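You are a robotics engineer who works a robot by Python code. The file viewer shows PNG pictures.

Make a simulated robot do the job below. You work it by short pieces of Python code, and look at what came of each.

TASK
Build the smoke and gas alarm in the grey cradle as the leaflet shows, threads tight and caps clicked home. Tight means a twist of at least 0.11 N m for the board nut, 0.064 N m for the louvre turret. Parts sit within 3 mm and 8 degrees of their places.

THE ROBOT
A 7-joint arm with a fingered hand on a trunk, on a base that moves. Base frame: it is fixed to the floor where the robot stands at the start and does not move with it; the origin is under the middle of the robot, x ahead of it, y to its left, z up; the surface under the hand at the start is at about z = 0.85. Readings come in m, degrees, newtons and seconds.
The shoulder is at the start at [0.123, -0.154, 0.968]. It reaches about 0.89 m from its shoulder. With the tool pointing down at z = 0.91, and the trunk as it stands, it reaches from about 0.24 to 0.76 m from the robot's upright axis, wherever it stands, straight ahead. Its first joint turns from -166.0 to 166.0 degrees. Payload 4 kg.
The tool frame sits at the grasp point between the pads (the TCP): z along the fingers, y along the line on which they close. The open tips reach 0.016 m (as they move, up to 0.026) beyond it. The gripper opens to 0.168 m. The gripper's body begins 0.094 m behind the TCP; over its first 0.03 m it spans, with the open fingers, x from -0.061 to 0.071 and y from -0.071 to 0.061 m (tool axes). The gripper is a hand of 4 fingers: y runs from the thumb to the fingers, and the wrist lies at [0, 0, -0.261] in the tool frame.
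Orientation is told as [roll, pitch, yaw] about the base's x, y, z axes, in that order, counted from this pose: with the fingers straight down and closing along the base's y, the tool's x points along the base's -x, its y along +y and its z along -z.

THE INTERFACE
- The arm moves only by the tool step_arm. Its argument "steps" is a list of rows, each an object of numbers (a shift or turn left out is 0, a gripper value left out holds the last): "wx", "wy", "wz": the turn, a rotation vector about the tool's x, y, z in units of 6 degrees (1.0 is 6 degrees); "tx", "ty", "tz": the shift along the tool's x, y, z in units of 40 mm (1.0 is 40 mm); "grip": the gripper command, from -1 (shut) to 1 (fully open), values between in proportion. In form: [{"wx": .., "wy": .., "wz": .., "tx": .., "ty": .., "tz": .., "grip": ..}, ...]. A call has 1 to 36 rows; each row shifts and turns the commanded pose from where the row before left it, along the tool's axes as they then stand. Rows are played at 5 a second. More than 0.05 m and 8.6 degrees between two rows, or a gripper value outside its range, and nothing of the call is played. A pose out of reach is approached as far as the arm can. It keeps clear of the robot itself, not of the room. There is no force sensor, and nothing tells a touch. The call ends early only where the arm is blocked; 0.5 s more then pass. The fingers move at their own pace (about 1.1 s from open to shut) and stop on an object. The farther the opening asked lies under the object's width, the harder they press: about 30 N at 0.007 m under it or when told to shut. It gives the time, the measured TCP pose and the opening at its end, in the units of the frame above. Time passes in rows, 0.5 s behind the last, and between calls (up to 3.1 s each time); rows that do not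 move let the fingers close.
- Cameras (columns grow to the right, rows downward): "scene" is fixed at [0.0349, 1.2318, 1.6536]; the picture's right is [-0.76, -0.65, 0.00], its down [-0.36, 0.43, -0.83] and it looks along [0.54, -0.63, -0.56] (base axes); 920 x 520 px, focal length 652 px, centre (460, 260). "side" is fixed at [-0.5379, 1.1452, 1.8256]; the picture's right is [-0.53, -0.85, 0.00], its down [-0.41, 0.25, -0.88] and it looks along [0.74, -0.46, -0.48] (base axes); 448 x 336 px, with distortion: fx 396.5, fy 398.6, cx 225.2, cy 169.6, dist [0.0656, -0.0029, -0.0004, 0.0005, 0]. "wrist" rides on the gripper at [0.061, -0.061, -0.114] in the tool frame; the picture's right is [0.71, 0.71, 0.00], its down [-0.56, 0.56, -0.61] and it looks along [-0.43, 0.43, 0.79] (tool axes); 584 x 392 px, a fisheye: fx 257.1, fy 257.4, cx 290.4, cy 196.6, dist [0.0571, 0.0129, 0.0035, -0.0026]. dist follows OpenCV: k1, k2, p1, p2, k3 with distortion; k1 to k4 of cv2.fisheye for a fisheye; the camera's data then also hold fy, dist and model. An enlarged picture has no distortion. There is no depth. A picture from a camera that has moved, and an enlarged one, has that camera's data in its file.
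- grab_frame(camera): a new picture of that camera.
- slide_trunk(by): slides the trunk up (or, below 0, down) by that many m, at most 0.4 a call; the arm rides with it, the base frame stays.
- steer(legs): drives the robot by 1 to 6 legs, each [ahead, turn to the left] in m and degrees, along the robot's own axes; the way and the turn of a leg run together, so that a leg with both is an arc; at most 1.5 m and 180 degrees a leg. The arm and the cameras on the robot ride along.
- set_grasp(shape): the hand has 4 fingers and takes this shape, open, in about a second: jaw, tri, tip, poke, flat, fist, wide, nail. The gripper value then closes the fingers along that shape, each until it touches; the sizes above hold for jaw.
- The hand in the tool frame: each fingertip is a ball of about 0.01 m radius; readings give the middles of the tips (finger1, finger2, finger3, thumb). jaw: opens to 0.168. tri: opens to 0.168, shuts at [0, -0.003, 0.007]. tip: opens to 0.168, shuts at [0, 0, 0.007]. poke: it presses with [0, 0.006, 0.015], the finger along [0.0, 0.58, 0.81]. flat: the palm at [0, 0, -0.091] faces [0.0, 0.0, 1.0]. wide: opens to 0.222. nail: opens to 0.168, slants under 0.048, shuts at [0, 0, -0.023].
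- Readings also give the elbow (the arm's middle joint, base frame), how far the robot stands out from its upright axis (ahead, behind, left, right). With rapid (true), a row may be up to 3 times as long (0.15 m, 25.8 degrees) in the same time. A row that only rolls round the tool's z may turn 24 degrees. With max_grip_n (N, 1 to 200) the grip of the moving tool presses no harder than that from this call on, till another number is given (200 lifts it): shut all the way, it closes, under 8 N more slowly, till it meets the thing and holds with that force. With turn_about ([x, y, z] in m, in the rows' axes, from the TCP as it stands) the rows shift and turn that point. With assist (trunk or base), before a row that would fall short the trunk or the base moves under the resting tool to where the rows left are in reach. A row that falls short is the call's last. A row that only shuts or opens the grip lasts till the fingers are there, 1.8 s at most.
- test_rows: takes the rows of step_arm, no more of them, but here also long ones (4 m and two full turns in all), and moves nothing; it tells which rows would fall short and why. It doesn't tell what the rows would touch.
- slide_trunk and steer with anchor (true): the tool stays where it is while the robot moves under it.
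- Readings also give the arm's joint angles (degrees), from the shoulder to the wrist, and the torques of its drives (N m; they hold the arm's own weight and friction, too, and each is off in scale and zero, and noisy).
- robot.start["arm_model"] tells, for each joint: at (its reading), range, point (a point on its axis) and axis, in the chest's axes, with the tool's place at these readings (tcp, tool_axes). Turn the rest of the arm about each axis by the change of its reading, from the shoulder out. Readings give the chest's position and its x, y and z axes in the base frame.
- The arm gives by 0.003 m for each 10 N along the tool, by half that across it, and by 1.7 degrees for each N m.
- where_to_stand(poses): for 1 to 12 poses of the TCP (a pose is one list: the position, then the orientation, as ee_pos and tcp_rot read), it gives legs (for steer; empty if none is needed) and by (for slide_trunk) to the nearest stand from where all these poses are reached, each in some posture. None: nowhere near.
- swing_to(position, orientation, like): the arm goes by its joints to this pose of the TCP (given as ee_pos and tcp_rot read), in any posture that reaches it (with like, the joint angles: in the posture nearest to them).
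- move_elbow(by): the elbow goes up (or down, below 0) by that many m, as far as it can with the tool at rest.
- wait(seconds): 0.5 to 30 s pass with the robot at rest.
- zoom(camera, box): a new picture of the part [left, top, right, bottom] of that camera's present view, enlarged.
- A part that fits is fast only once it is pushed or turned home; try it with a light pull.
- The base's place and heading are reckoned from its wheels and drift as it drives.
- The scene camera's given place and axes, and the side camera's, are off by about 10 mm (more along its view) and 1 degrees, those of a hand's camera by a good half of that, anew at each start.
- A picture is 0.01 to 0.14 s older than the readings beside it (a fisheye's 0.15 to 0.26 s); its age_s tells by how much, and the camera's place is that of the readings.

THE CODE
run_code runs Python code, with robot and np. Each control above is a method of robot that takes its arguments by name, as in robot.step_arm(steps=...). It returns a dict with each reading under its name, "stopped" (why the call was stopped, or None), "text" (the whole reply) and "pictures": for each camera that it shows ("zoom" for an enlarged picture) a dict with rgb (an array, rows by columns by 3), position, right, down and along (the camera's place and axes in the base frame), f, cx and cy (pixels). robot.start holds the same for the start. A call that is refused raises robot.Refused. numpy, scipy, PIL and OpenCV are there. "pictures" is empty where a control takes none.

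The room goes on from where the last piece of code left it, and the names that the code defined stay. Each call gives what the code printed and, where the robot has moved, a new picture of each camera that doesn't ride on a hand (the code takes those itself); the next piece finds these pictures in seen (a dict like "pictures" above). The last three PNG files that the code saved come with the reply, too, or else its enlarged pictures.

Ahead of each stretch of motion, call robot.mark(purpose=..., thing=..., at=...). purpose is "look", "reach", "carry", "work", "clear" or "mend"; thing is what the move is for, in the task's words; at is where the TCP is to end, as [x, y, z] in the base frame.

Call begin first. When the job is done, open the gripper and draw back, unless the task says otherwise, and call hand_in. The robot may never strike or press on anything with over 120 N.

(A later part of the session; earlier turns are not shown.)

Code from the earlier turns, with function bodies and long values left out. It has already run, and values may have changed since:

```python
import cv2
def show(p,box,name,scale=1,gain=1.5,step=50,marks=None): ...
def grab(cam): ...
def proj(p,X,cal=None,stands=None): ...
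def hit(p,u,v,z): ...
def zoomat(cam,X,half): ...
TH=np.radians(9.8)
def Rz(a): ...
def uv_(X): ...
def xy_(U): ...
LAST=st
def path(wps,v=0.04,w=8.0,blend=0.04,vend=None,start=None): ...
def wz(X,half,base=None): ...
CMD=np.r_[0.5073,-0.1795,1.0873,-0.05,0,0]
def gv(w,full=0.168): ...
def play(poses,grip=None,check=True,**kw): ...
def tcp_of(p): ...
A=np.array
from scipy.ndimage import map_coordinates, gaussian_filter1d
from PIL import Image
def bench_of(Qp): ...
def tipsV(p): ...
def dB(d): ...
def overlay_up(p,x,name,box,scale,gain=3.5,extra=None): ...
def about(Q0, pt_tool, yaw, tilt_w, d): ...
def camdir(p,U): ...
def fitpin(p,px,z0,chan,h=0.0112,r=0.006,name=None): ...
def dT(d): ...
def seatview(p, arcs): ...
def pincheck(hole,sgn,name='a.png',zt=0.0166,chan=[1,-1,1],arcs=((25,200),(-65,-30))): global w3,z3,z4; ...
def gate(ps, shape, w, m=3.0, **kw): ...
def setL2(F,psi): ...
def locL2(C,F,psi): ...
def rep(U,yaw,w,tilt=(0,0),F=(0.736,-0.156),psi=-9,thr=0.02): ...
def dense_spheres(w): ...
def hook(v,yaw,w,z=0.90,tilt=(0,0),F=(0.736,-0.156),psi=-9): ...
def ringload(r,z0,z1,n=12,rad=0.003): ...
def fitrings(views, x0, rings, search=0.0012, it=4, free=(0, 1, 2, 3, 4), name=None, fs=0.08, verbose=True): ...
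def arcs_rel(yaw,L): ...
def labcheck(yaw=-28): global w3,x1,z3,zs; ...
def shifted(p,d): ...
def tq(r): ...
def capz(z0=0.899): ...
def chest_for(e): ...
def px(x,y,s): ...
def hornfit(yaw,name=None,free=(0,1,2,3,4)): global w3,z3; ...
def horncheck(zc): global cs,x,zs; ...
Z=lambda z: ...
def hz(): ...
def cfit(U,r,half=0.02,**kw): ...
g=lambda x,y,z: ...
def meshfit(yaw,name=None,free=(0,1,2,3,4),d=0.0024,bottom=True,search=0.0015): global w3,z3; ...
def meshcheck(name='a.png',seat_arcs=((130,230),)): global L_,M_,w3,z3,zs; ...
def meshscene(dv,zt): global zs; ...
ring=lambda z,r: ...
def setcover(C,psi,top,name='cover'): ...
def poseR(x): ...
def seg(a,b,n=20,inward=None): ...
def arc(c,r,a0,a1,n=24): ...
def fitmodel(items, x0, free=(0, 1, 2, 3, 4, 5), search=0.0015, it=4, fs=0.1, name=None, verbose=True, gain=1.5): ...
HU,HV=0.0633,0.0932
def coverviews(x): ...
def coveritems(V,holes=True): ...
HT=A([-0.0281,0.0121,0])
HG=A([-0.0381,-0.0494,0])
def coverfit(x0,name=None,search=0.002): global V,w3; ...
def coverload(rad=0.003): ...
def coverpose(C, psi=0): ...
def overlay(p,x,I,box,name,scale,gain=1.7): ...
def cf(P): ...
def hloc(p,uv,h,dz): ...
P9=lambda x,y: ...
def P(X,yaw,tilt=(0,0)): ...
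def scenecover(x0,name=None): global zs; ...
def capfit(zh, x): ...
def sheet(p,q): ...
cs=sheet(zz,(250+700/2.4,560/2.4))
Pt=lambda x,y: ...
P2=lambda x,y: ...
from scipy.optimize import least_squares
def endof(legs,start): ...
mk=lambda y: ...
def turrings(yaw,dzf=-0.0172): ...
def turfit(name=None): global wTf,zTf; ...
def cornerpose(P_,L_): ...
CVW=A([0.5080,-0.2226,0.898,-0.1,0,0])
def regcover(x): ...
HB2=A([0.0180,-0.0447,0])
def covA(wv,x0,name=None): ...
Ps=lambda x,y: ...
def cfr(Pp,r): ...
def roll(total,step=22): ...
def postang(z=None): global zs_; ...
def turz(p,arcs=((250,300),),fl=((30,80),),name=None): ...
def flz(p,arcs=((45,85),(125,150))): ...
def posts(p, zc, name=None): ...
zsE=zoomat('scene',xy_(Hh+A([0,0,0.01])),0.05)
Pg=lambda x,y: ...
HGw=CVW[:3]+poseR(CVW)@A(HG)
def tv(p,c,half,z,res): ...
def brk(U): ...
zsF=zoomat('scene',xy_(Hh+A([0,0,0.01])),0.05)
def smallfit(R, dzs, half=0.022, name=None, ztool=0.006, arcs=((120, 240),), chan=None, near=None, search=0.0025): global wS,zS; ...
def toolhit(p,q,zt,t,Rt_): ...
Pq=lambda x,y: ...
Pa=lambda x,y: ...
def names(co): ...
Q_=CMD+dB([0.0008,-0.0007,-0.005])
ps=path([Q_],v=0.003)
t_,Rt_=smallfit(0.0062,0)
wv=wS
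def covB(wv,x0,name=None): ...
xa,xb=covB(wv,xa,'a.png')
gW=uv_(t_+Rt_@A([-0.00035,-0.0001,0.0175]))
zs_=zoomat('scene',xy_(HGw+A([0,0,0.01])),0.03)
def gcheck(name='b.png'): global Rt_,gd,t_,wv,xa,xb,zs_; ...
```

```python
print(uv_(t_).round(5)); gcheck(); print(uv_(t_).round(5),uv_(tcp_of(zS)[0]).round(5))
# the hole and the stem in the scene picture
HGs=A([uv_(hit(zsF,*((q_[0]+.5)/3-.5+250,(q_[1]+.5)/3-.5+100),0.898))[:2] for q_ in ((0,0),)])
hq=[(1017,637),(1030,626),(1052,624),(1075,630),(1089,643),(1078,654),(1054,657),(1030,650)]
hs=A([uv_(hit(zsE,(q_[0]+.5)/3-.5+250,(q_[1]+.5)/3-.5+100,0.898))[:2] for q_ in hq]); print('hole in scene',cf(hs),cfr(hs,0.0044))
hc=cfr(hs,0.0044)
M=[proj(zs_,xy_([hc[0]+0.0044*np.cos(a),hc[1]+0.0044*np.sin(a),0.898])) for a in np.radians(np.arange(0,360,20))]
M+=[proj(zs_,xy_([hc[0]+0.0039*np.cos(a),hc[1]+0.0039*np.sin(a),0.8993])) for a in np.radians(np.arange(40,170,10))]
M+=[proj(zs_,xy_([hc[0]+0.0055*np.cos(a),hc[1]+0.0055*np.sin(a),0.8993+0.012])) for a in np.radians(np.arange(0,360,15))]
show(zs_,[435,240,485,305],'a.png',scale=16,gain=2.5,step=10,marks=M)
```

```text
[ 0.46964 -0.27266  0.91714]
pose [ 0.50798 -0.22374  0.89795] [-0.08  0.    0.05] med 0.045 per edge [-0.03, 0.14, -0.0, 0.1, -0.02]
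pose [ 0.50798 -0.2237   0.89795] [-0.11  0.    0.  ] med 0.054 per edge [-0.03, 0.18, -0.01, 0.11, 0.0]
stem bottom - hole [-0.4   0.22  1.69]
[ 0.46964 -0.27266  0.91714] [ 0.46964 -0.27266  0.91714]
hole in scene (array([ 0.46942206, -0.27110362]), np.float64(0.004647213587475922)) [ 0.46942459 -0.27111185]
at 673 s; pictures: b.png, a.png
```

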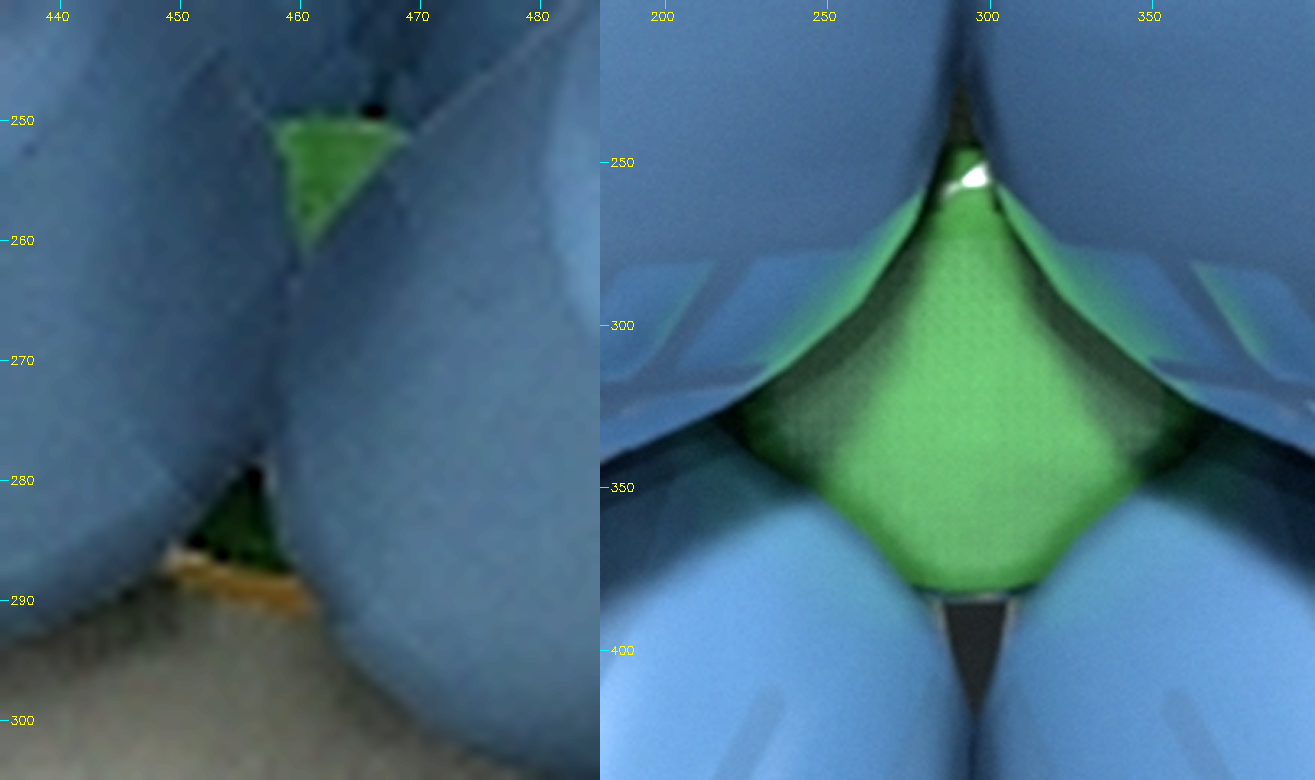

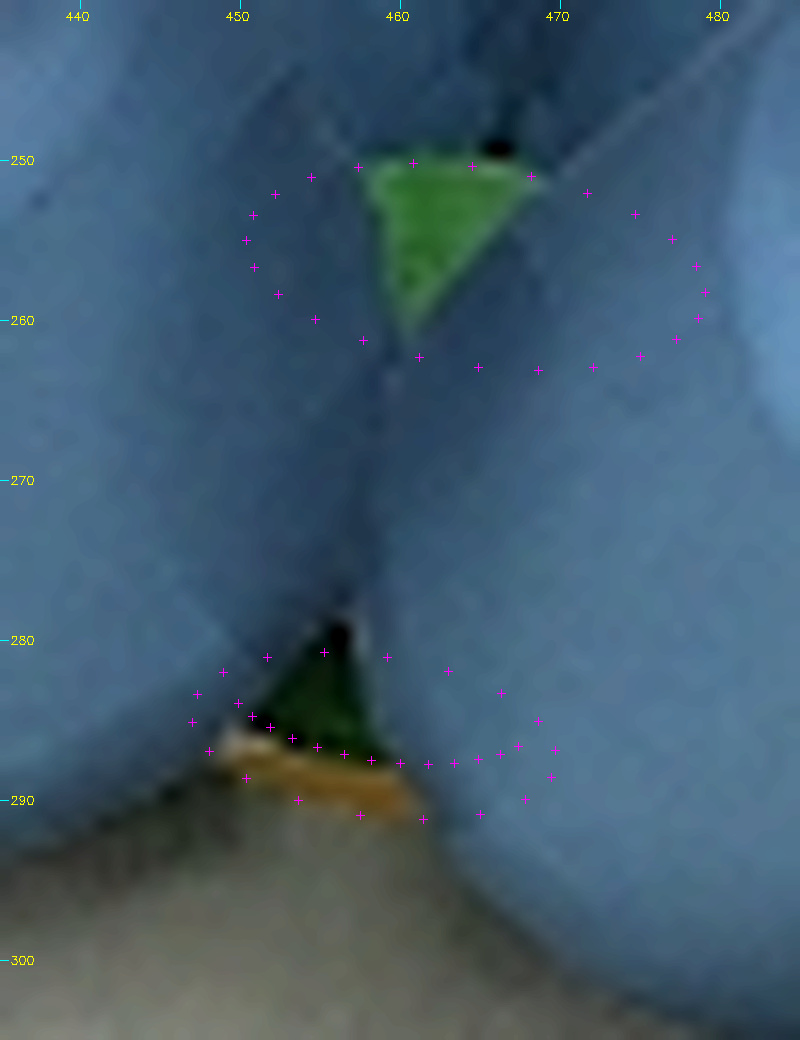

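```python
zS5=zS
r=play([CMD+dB([0,-0.0001,-d]) for d in (0.0012,0.0024,0.0034,0.0034,0.0034)]); print(LAST['fingertips'])
gcheck()
```

```text
t 673.8 stopped None ee [0.4929, -0.2176, 0.9151] [0.1, 0.3, -123.7] w 0.009 
 q [104.4, -111.9, -0.7, 137.8, -0.2, 42.7, 47.9] tau [0.18, -0.12, -5.21, -3.63, -0.07, -0.05, -0.01] chest [0.2099, -0.1225, 1.0988]
 meas-cmd mm [-1.1  0.1  2.4] deg [-0.22  0.19 -0.25]
[[0.0135, -0.0001, 0.0071], [0.0001, 0.014, 0.0074], [-0.0143, 0.0004, 0.0063], [0.0003, -0.0146, 0.0055]]
pose [ 0.50817 -0.22326  0.89877] [-0.16  0.    0.07] med 0.039 per edge [-0.04, 0.13, 0.0, 0.11, -0.04]
pose [ 0.50817 -0.22316  0.89879] [-0.18  0.    0.  ] med 0.051 per edge [-0.04, 0.18, -0.01, 0.09, -0.01]
stem bottom - hole [ 0.29  0.22 -0.45]
at 674 s; pictures: scene, side, b.png
```

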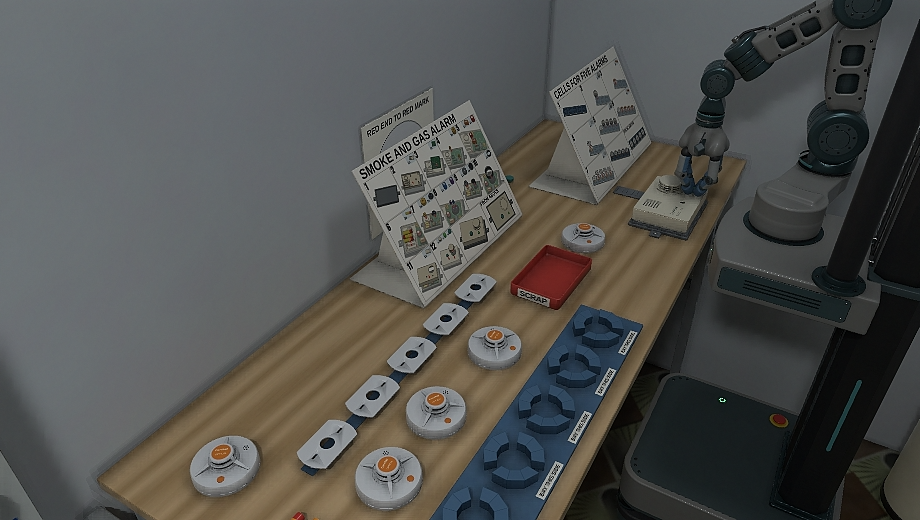

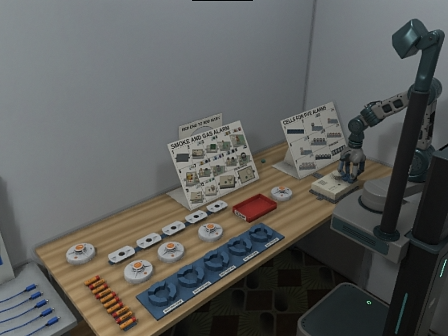

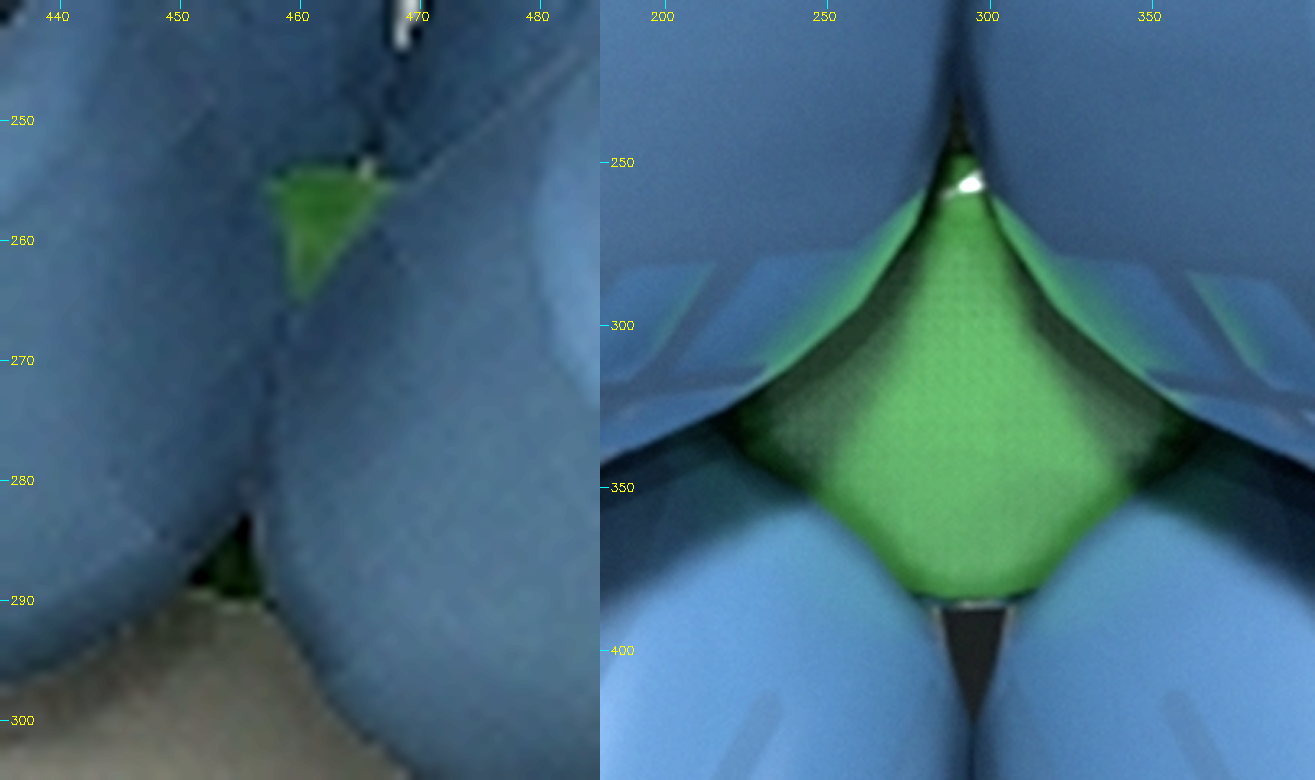

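```python
r=play([CMD.copy(),CMD+dB([0,0,0.001]),CMD+dB([0,0,0.001])],grip=gv(0.0155)); print(LAST['fingertips'])
t_,Rt_=smallfit(0.0062,0); wv=wS; xa,xb=covB(wv,xa)
zs_=zoomat('scene',xy_(HGw+A([0,0,0.01])),0.03)
hw=xb[:3]+poseR(xb)@A(HG)
M=[proj(zS,xy_([hw[0]+0.0061*np.cos(a),hw[1]+0.0061*np.sin(a),hw[2]+0.0056])) for a in np.radians(np.arange(0,360,15))]
a=show(zs_,[430,240,490,305],None,scale=12,gain=2.5,step=10); b=show(zS,[170,160,410,400],None,scale=3.25,gain=1.8,marks=M)
Image.fromarray(np.hstack([a,b])).save('a.png')
```

```text
t 675.4 stopped None ee [0.4928, -0.2174, 0.9148] [0.1, 0.2, -123.7] w 0.014 
 q [104.4, -112.0, -0.7, 137.8, -0.1, 42.6, 48.0] tau [0.36, 0.08, -5.6, -3.97, 0.04, -0.11, -0.02] chest [0.2099, -0.1225, 1.0988]
 meas-cmd mm [-1.2  0.3  1.1] deg [-0.22  0.11 -0.19]
[[0.0161, -0.0005, 0.0071], [-0.0004, 0.016, 0.0073], [-0.0167, 0.0001, 0.0055], [-0.0001, -0.0154, 0.0062]]
pose [ 0.50818 -0.22325  0.89884] [-0.16  0.    0.09] med 0.039 per edge [-0.04, 0.14, 0.0, 0.07, -0.03]
pose [ 0.50818 -0.22318  0.89883] [-0.17  0.    0.  ] med 0.072 per edge [-0.05, 0.15, -0.02, 0.12, 0.01]
at 675 s; pictures: scene, side, a.png
```

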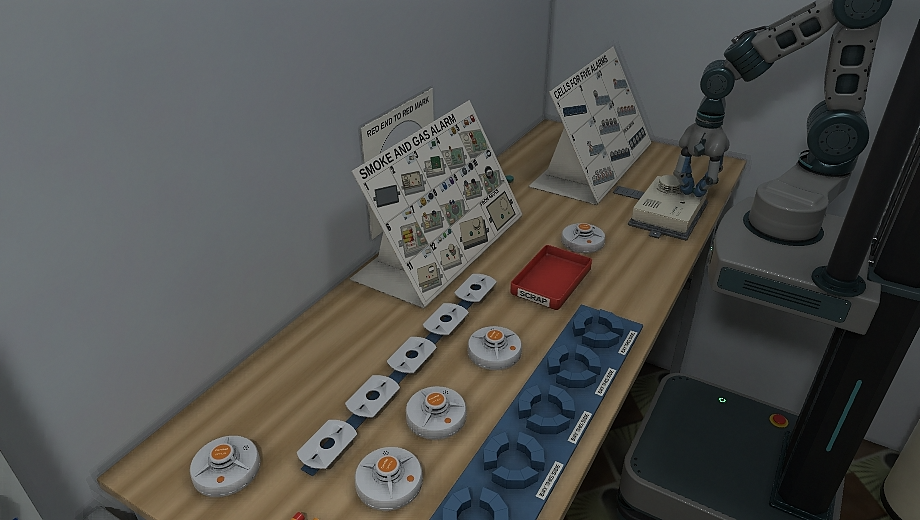

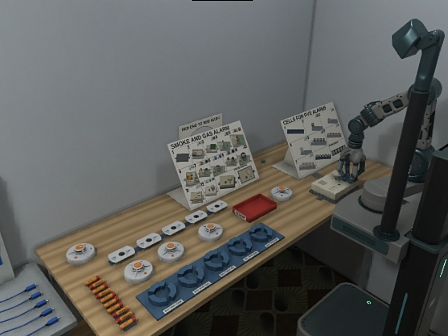

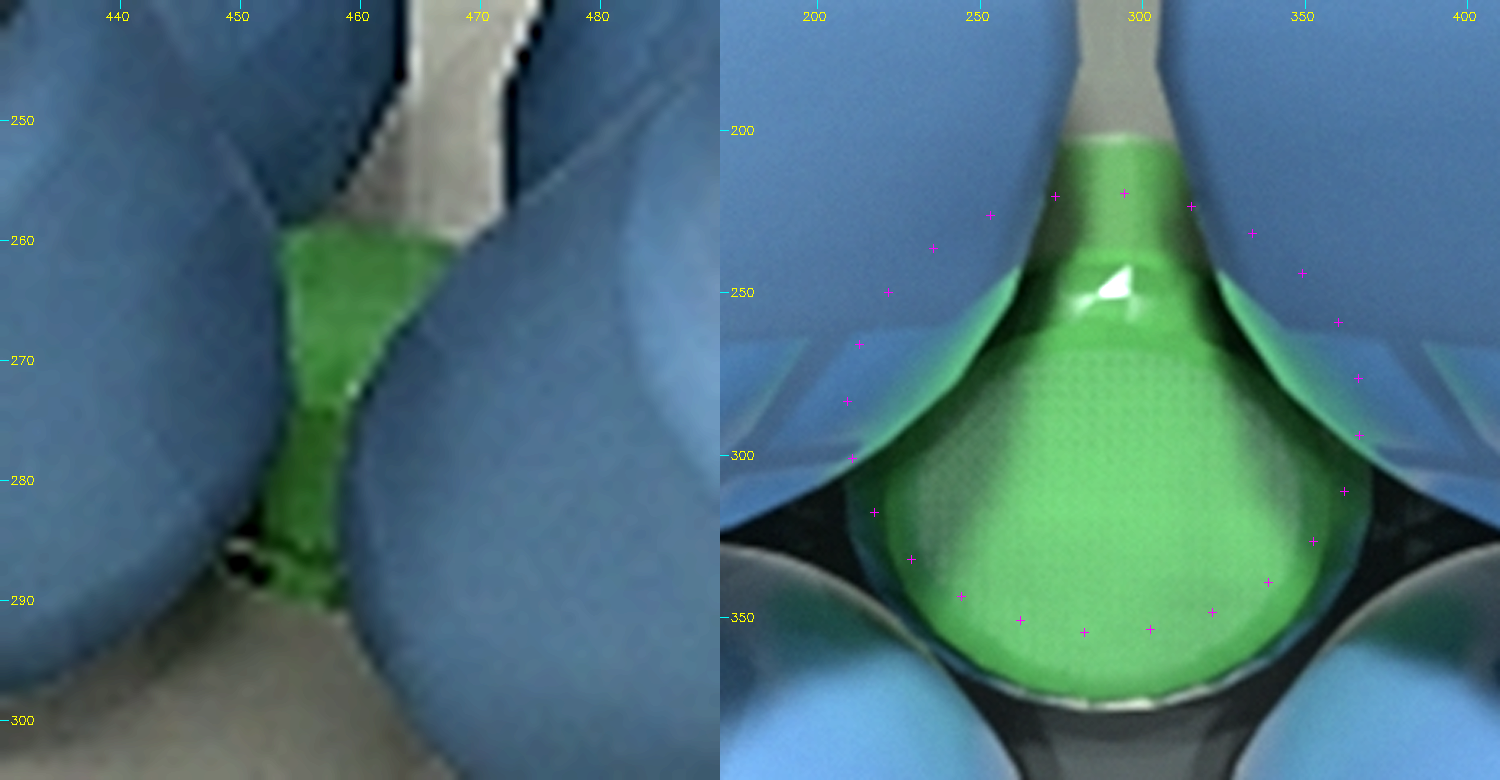

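```python
hc3=np.r_[hc,0.898]
def headz(p,c,r,arcs,h0,chan=(-1,1,0),search=0.003):
    a=fitrings([p],np.r_[c[:2],0.898+h0,0,0],[[(0,r,list(arcs),-1,chan)]],search=search,free=(2,),verbose=False)
    return round((a[2]-0.898)*1000,2)
print('head top above cover',headz(zs_,hc,0.0055,((250,310),),0.009))
Qc=CMD.copy(); print(Qc)
robot.mark(purpose='work',thing='green light pipe',at=[float(a) for a in xy_(HGw+A([0,0,0.017]))])
ps=[Qc+dB([0,0,d]) for d in (0.003,0.007,0.009,0.009,0.0075,0.0055,0.0035,0.0015,0.0,-0.001,-0.001)]
gs=[None,None,-1]+[-1]*8
r=play(ps,grip=gs,max_grip_n=15); print(LAST['fingertips'])
t_,Rt_=smallfit(0.0062,0); wv=wS; xa,xb=covB(wv,xa); print('tcp over cover',((uv_(t_)-(xb[:3]+poseR(xb)@A(HG)))*1000).round(2))
zs_=zoomat('scene',xy_(HGw+A([0,0,0.01])),0.03)
a=show(zs_,[420,235,500,305],None,scale=11,gain=2.5,step=10); b=show(zS,[170,160,410,400],None,scale=3.21,gain=1.8)
Image.fromarray(np.hstack([a,b[:770]])).save('a.png')
```

```text
head top above cover 9.29
[   0.49400473   -0.21770382    0.9137     -123.48044557    0.
    0.        ]
t 677.7 stopped None ee [0.4948, -0.2179, 0.9189] [0.2, 0.3, -123.5] w 0.0 
 q [104.1, -111.6, -1.4, 137.7, -0.1, 43.3, 47.9] tau [-0.41, -0.12, -3.15, -1.98, -0.13, -0.29, -0.01] chest [0.2094, -0.1223, 1.0981]
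 meas-cmd mm [ 0.8 -0.2  6.2] deg [-0.02  0.14 -0.33]
[[0.0108, -0.0002, 0.0095], [-0.0001, 0.0097, 0.0083], [-0.0113, -0.0004, 0.0086], [0.0, -0.0102, 0.0079]]
pose [ 0.5073  -0.22443  0.89808] [-0.14  0.    0.01] med 0.049 per edge [-0.04, 0.17, 0.01, 0.09, 0.01]
pose [ 0.5073  -0.22444  0.89807] [-0.13  0.    0.  ] med 0.072 per edge [-0.05, 0.15, 0.0, 0.08, 0.02]
tcp over cover [ 0.56 -0.04 20.67]
at 678 s; pictures: scene, side, a.png
```

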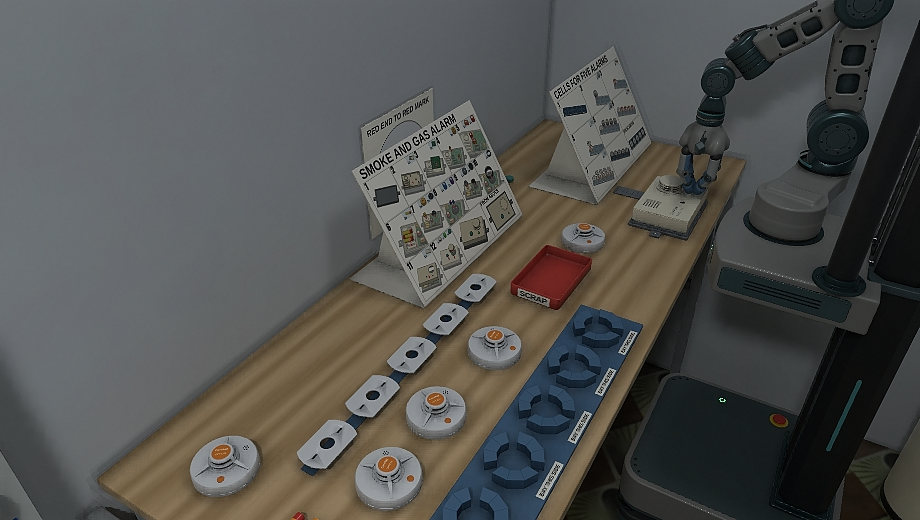

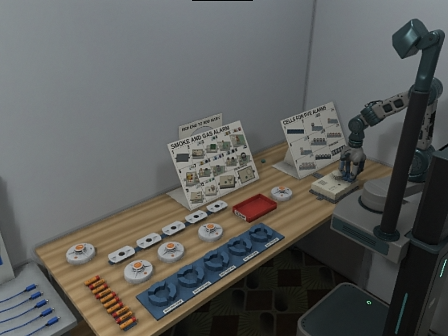

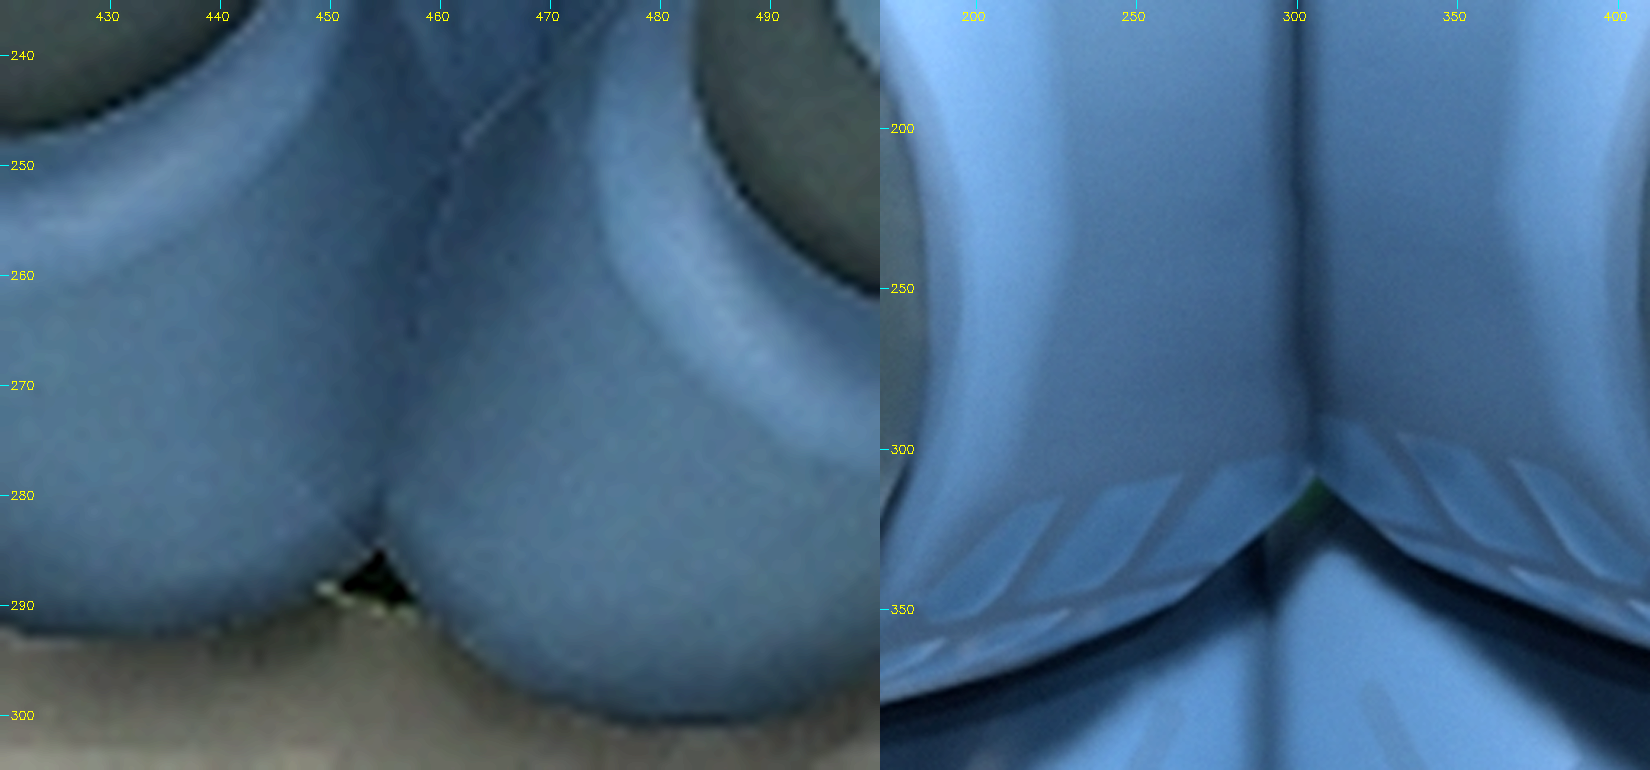

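```python
zsP=[zs_]
def pcheck():
    global t_,Rt_,wv,xa,xb,zs_
    t_,Rt_=smallfit(0.0062,0); wv=wS; xa,xb=covB(wv,xa); print('tcp over cover',((uv_(t_)-(xb[:3]+poseR(xb)@A(HG)))*1000).round(2), LAST['fingertips'])
    zs_=zoomat('scene',xy_(HGw+A([0,0,0.01])),0.03); zsP.append(zs_)
    Image.fromarray(np.hstack([show(z_,[435,268,480,305],None,scale=18,gain=3,step=5) for z_ in zsP[-2:]])).save('a.png')
r=play([CMD+dB([0,0,-d]) for d in (0.0012,0.0024,0.003,0.003)]); pcheck()
```

```text
t 678.6 stopped None ee [0.4942, -0.217, 0.918] [0.2, 0.4, -123.7] w 0.0 
 q [104.0, -111.6, -1.2, 137.8, -0.1, 43.1, 47.9] tau [-0.56, -0.38, -1.38, -0.63, -0.25, -0.61, -0.01] chest [0.209, -0.1222, 1.0982]
 meas-cmd mm [0.2 0.7 8.3] deg [-0.22  0.22 -0.39]
pose [ 0.50742 -0.22327  0.89811] [-0.07  0.    0.09] med 0.041 per edge [-0.04, 0.11, 0.0, 0.17, -0.0]
pose [ 0.50742 -0.22324  0.8981 ] [-0.08  0.    0.  ] med 0.072 per edge [-0.04, 0.13, -0.01, 0.2, 0.07]
tcp over cover [ 0.63 -0.05 19.87] [[0.0108, -0.0002, 0.0095], [-0.0001, 0.0097, 0.0083], [-0.0113, -0.0004, 0.0086], [0.0, -0.0102, 0.0079]]
at 679 s; pictures: scene, side, a.png
```

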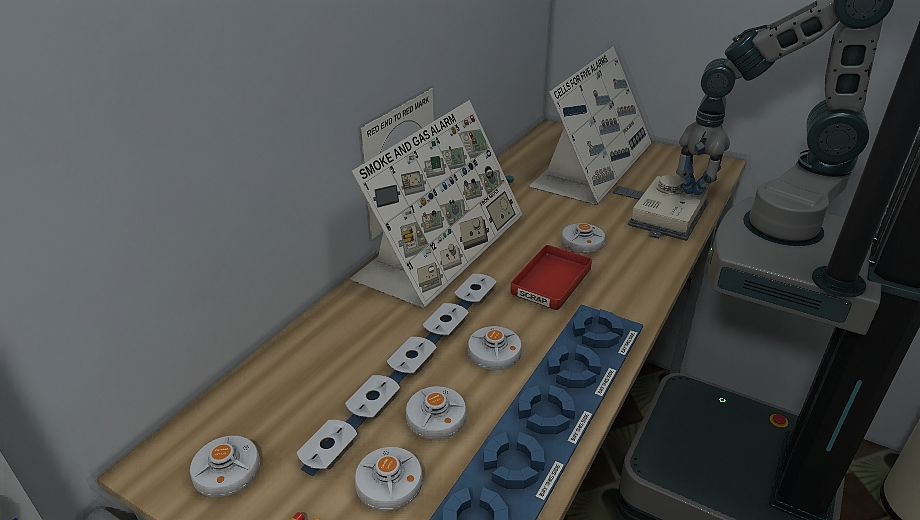

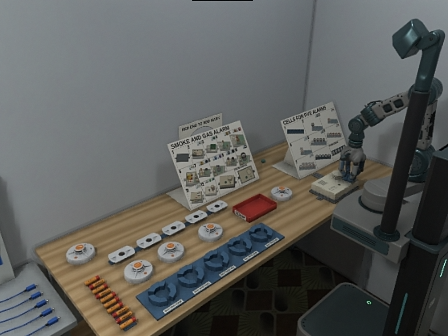

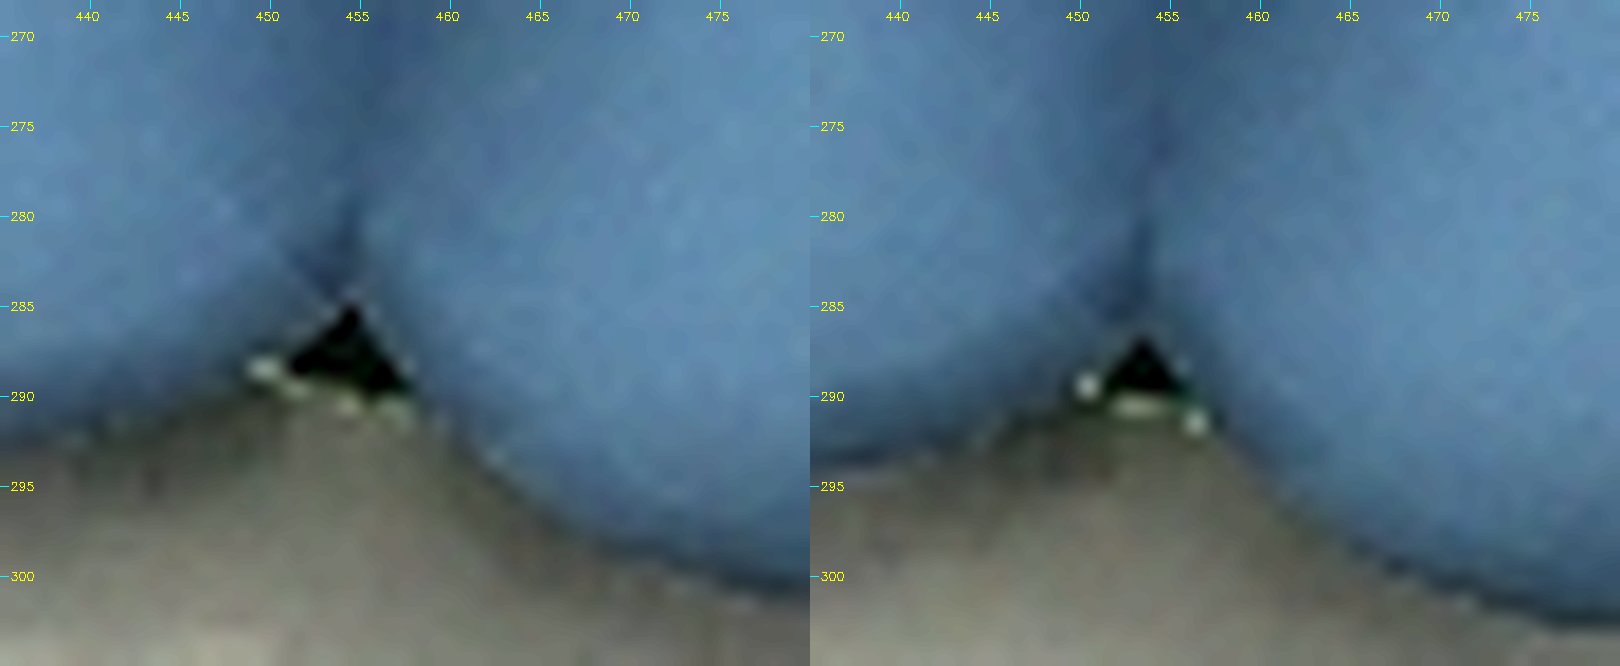

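```python
r=play([CMD+dB([0,0,-d]) for d in (0.0012,0.0024,0.003,0.003)]); pcheck()
```

```text
t 679.5 stopped None ee [0.4943, -0.2169, 0.9175] [0.3, 0.4, -123.7] w 0.0 
 q [103.9, -111.5, -1.1, 137.9, -0.1, 42.9, 48.0] tau [-0.54, -0.4, -0.21, 0.17, -0.33, -0.81, 0.0] chest [0.2077, -0.1213, 1.099]
 meas-cmd mm [ 0.3  0.8 10.8] deg [-0.22  0.17 -0.47]
pose [ 0.5076  -0.22322  0.89819] [-0.04  0.    0.13] med 0.038 per edge [-0.04, 0.07, -0.0, 0.2, 0.0]
pose [ 0.5076  -0.22317  0.89822] [-0.06  0.    0.  ] med 0.074 per edge [-0.05, 0.13, -0.01, 0.32, 0.14]
tcp over cover [ 5.400e-01 -1.000e-02  1.925e+01] [[0.0108, -0.0002, 0.0095], [0.0, 0.0104, 0.0082], [-0.0113, -0.0004, 0.0086], [0.0, -0.0102, 0.0079]]
at 680 s; pictures: scene, side, a.png
```

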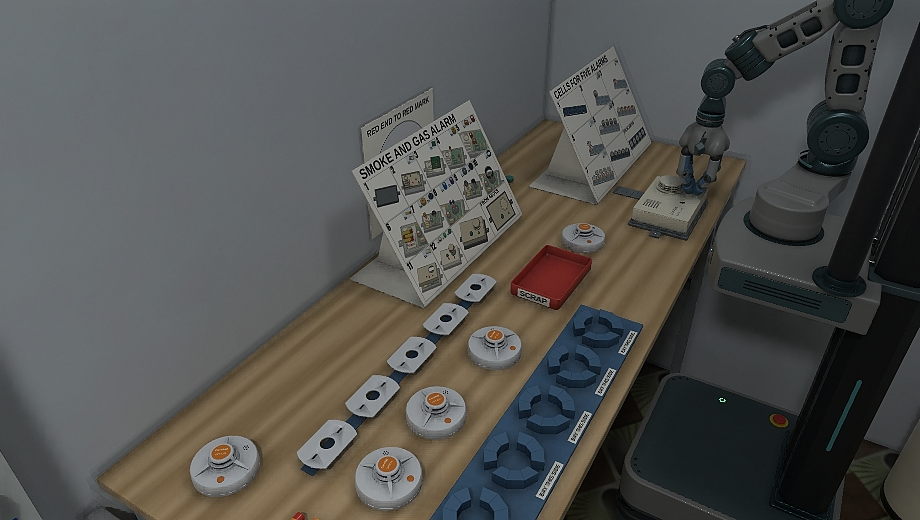

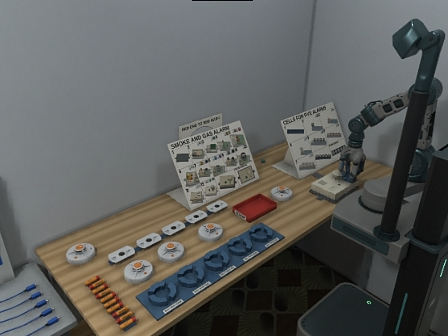

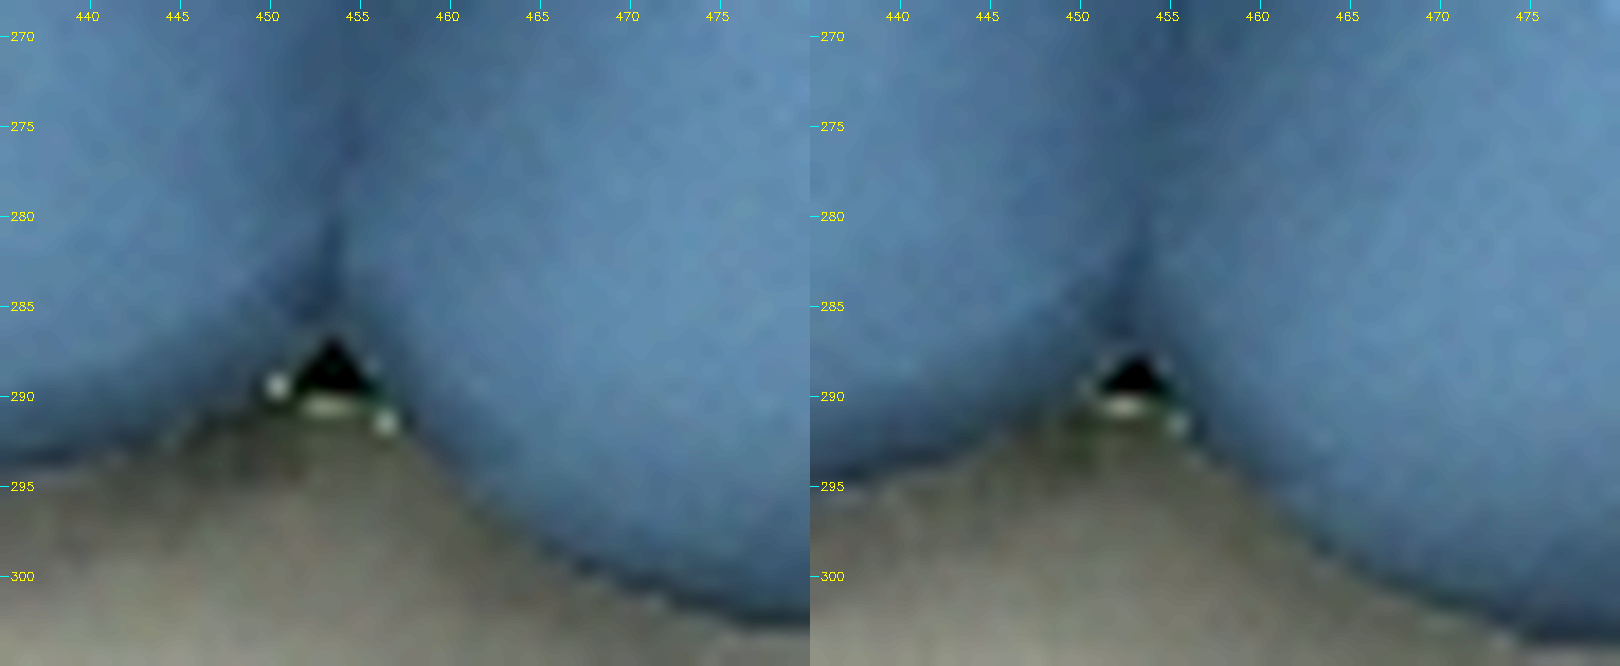

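```python
U0=bench_of(CMD)[0]
robot.mark(purpose='clear',thing='green light pipe',at=[float(a) for a in xy_(U0+A([0,0,0.036]))])
ps=path([CMD+dB([0,0,0.036])],v=0.012); 
r=play(ps+[ps[-1]],grip=[None]*2+[gv(0.02)]*(len(ps)-1))
zs_=zoomat('scene',xy_(HGw+A([0,0,0.01])),0.03)
print('head top above cover',headz(zs_,hc,0.0055,((240,320),),0.0075))
M=[proj(zs_,xy_([hc[0]+0.00613*np.cos(a),hc[1]+0.00613*np.sin(a),0.898])) for a in np.radians(np.arange(10,190,20))]
show(zs_,[430,245,490,305],'a.png',scale=16,gain=1.8,step=10,marks=M)
wG2=grab('wrist'); z_=wz(xy_(HGw+A([0,0,0.004])),0.022,wG2); show(z_,[0,0,2000,2000],'b.png',scale=1.8,gain=1.3)
zd_=zoomat('side',xy_(HGw+A([0,0,0.01])),0.03); show(zd_,[180,130,270,210],'c.png',scale=11,gain=1.5,step=10)
```

```text
t 680.8 stopped None ee [0.4938, -0.2157, 0.943] [0.2, 0.3, -123.6] w 0.0192 
 q [103.6, -111.4, -5.5, 136.0, -0.1, 49.3, 48.1] tau [-0.23, 0.21, -5.57, -5.4, -0.01, 0.04, 0.02] chest [0.21, -0.1224, 1.0979]
 meas-cmd mm [-0.2  2.   0.3] deg [-0.12  0.14 -0.33]
head top above cover 7.95
at 681 s; pictures: scene, side, a.png, b.png, c.png
```

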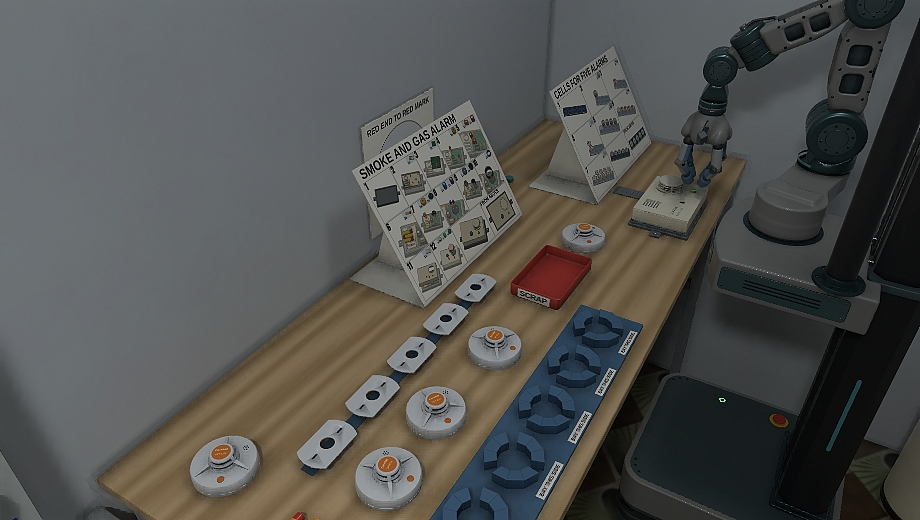

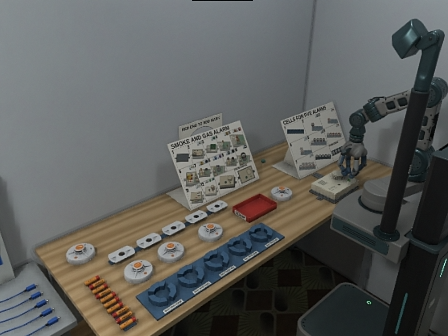

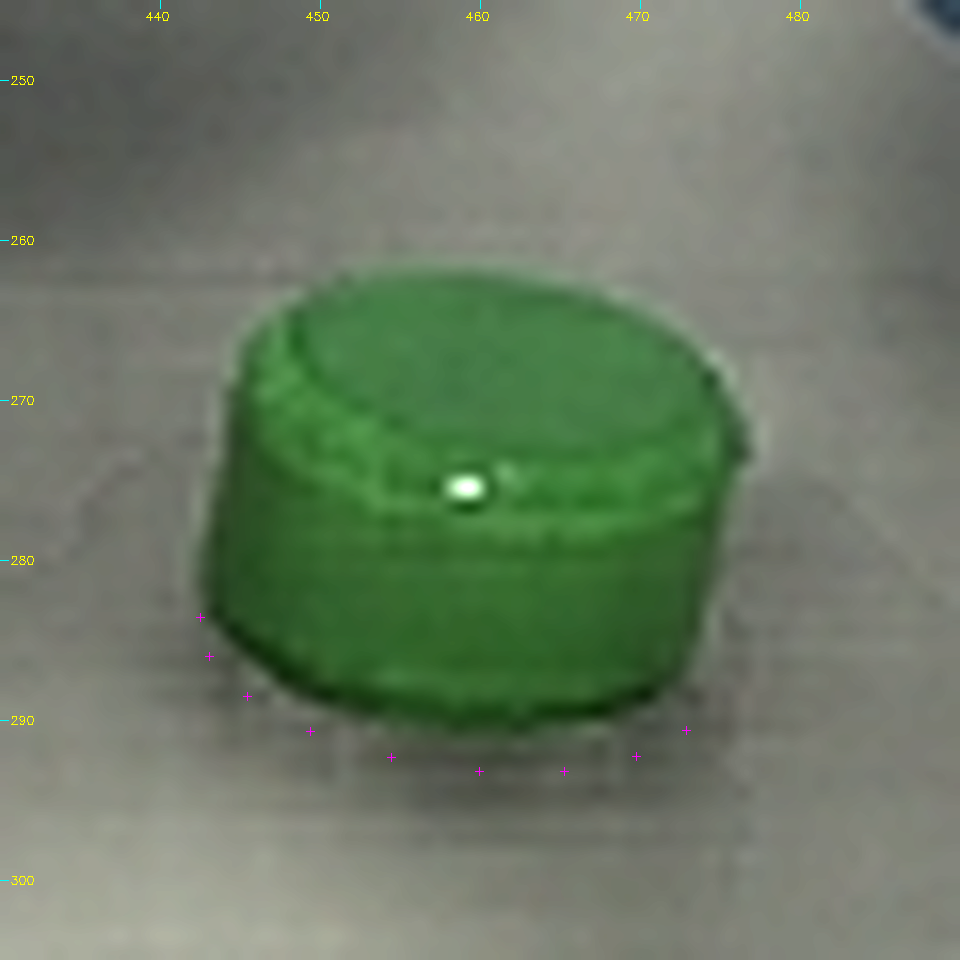

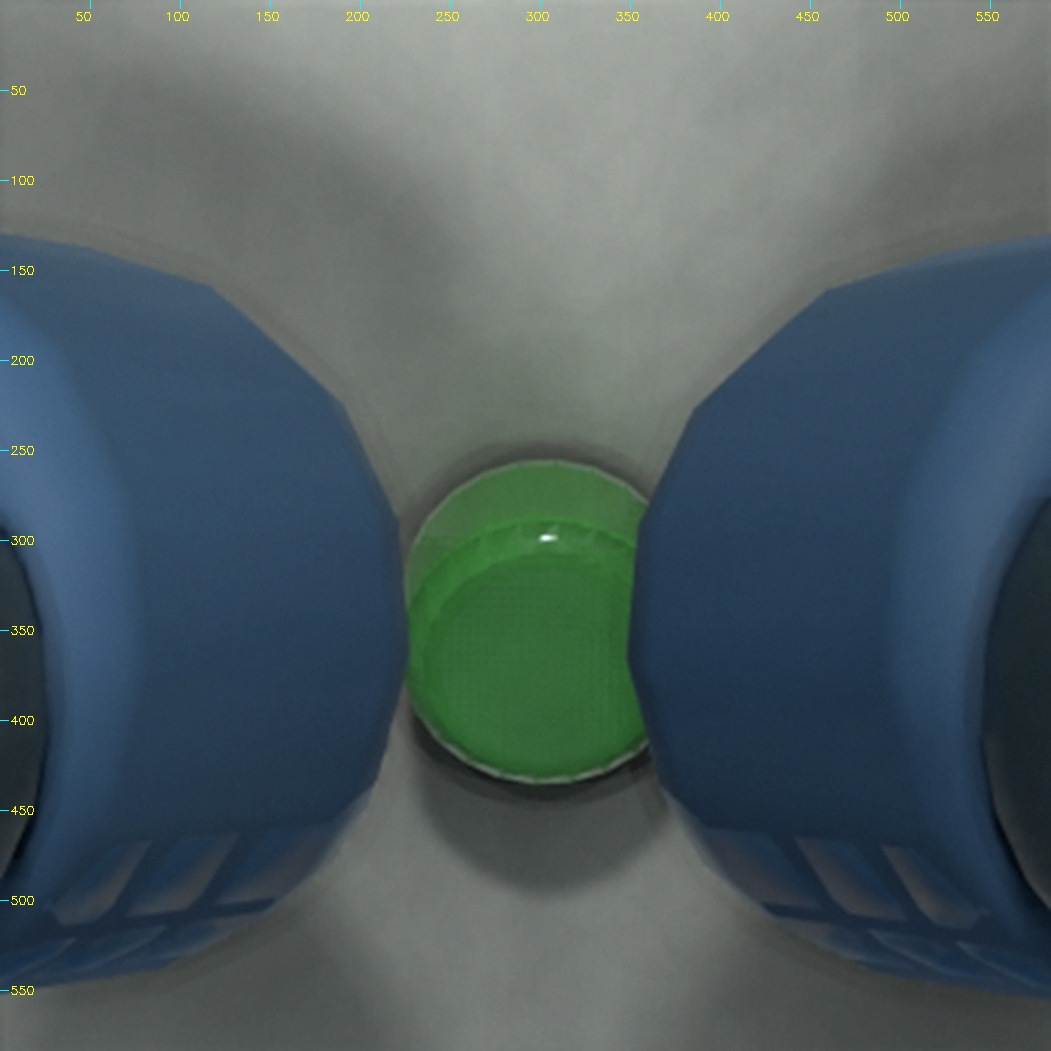

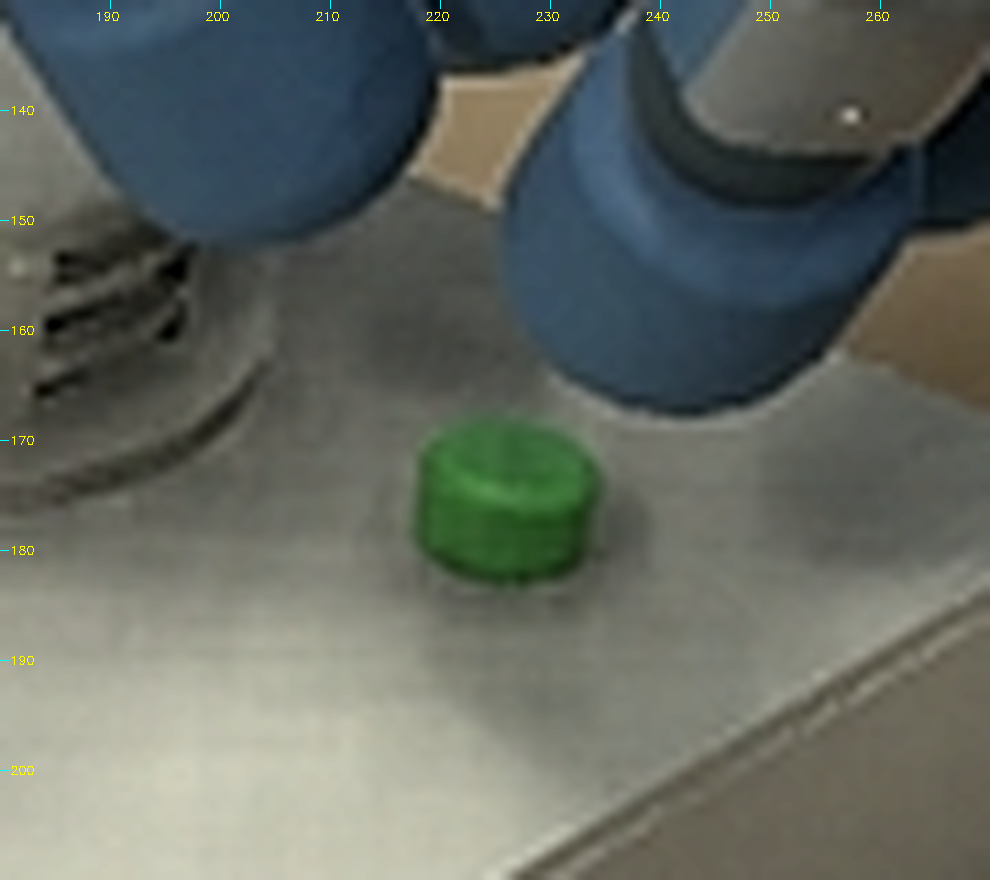

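```python
zsG=zs_
pL=zoomat('scene',xy_([0.813+0.051*0.5,0.154,0.855+0.051*0.865]),0.03)
gL=np.log(pL['rgb'].astype(float).mean(2)+10)
eS=A([0.15,0.259])/np.hypot(0.15,0.259)
def L2px(Pr):  # rectified px -> picture px
    Pr=A(Pr,float); v=cs[0]+0.055-Pr[...,0]*0.00008; s=cs[1]+0.045-Pr[...,1]*0.00008
    return proj(pL,np.stack([0.813+s*eS[0],v,0.855+s*eS[1]],-1)@Rz(TH).T)
def darkline(a,b,n=60,hw=14):
    a=A(a,float);b=A(b,float); t=(b-a)/np.linalg.norm(b-a); nn=A([-t[1],t[0]]); C_=a+(b-a)*np.linspace(0.08,0.92,n)[:,None]; s=np.linspace(-hw,hw,57)
    q=L2px(C_[:,None,:]+s[None,:,None]*nn); I=gaussian_filter1d(map_coordinates(gL,[q[...,1],q[...,0]],order=1),3,axis=1); E=C_+s[I.argmin(1)][:,None]*nn
    so=least_squares(lambda y:(E-a)@nn-y[0]-y[1]*((E-a)@t),[0,0],loss='cauchy',f_scale=1); y=so.x; p0=a+y[0]*nn; d=t+y[1]*nn; return np.cross(np.r_[p0,1],np.r_[p0+d*100,1])
c4=[(340,86),(1312,358),(1065,835),(98,563)]
ln=[darkline(c4[i],c4[(i+1)%4]) for i in range(4)]
cn=A([(lambda h:h[:2]/h[2])(np.cross(ln[i-1],ln[i])) for i in range(4)]); print(cn.round(1))
Hm=cv2.getPerspectiveTransform(np.float32([[HU,HV],[HU,-HV],[-HU,-HV],[-HU,HV]])*1000,np.float32(cn))
def Lp(uv,z): h=Hm@np.r_[A(uv[:2])*1000,1]; return h[:2]/h[2]+A([0.03,-3.78])*z*1000
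M=[]
for c_,r_,zs__ in ((HG,0.00613,(0,)),(HT,0.01175,(0,))):
    for z_ in zs__: M+=[Lp(A(c_[:2])+r_*A([np.cos(a),np.sin(a)]),z_) for a in np.radians(np.arange(110,290,12))]
M+=[Lp(A(HG[:2])+0.005*A([np.cos(a),np.sin(a)]),0.0082) for a in np.radians(np.arange(0,360,24))]
M+=[Lp(A(HB2[:2])+0.03385*A([np.cos(a),np.sin(a)]),0) for a in np.radians(np.arange(110,290,6))]
Y_,X_=np.meshgrid(np.arange(430,730,1/3),np.arange(480,1000,1/3),indexing='ij'); q=L2px(np.stack([X_,Y_],-1)).astype(np.float32)
im=np.clip(cv2.remap(pL['rgb'],q[...,0],q[...,1],cv2.INTER_CUBIC)*1.6,0,255).astype(np.uint8).copy()
for m_ in M: cv2.drawMarker(im,(int(round((m_[0]-480)*3)),int(round((m_[1]-430)*3))),(255,0,255),cv2.MARKER_CROSS,9,1)
Image.fromarray(im).save('a.png')
```

```text
[[ 340.8   85. ]
 [1314.3  360.3]
 [1066.   840.2]
 [  91.3  564. ]]
at 681 s; pictures: a.png
```

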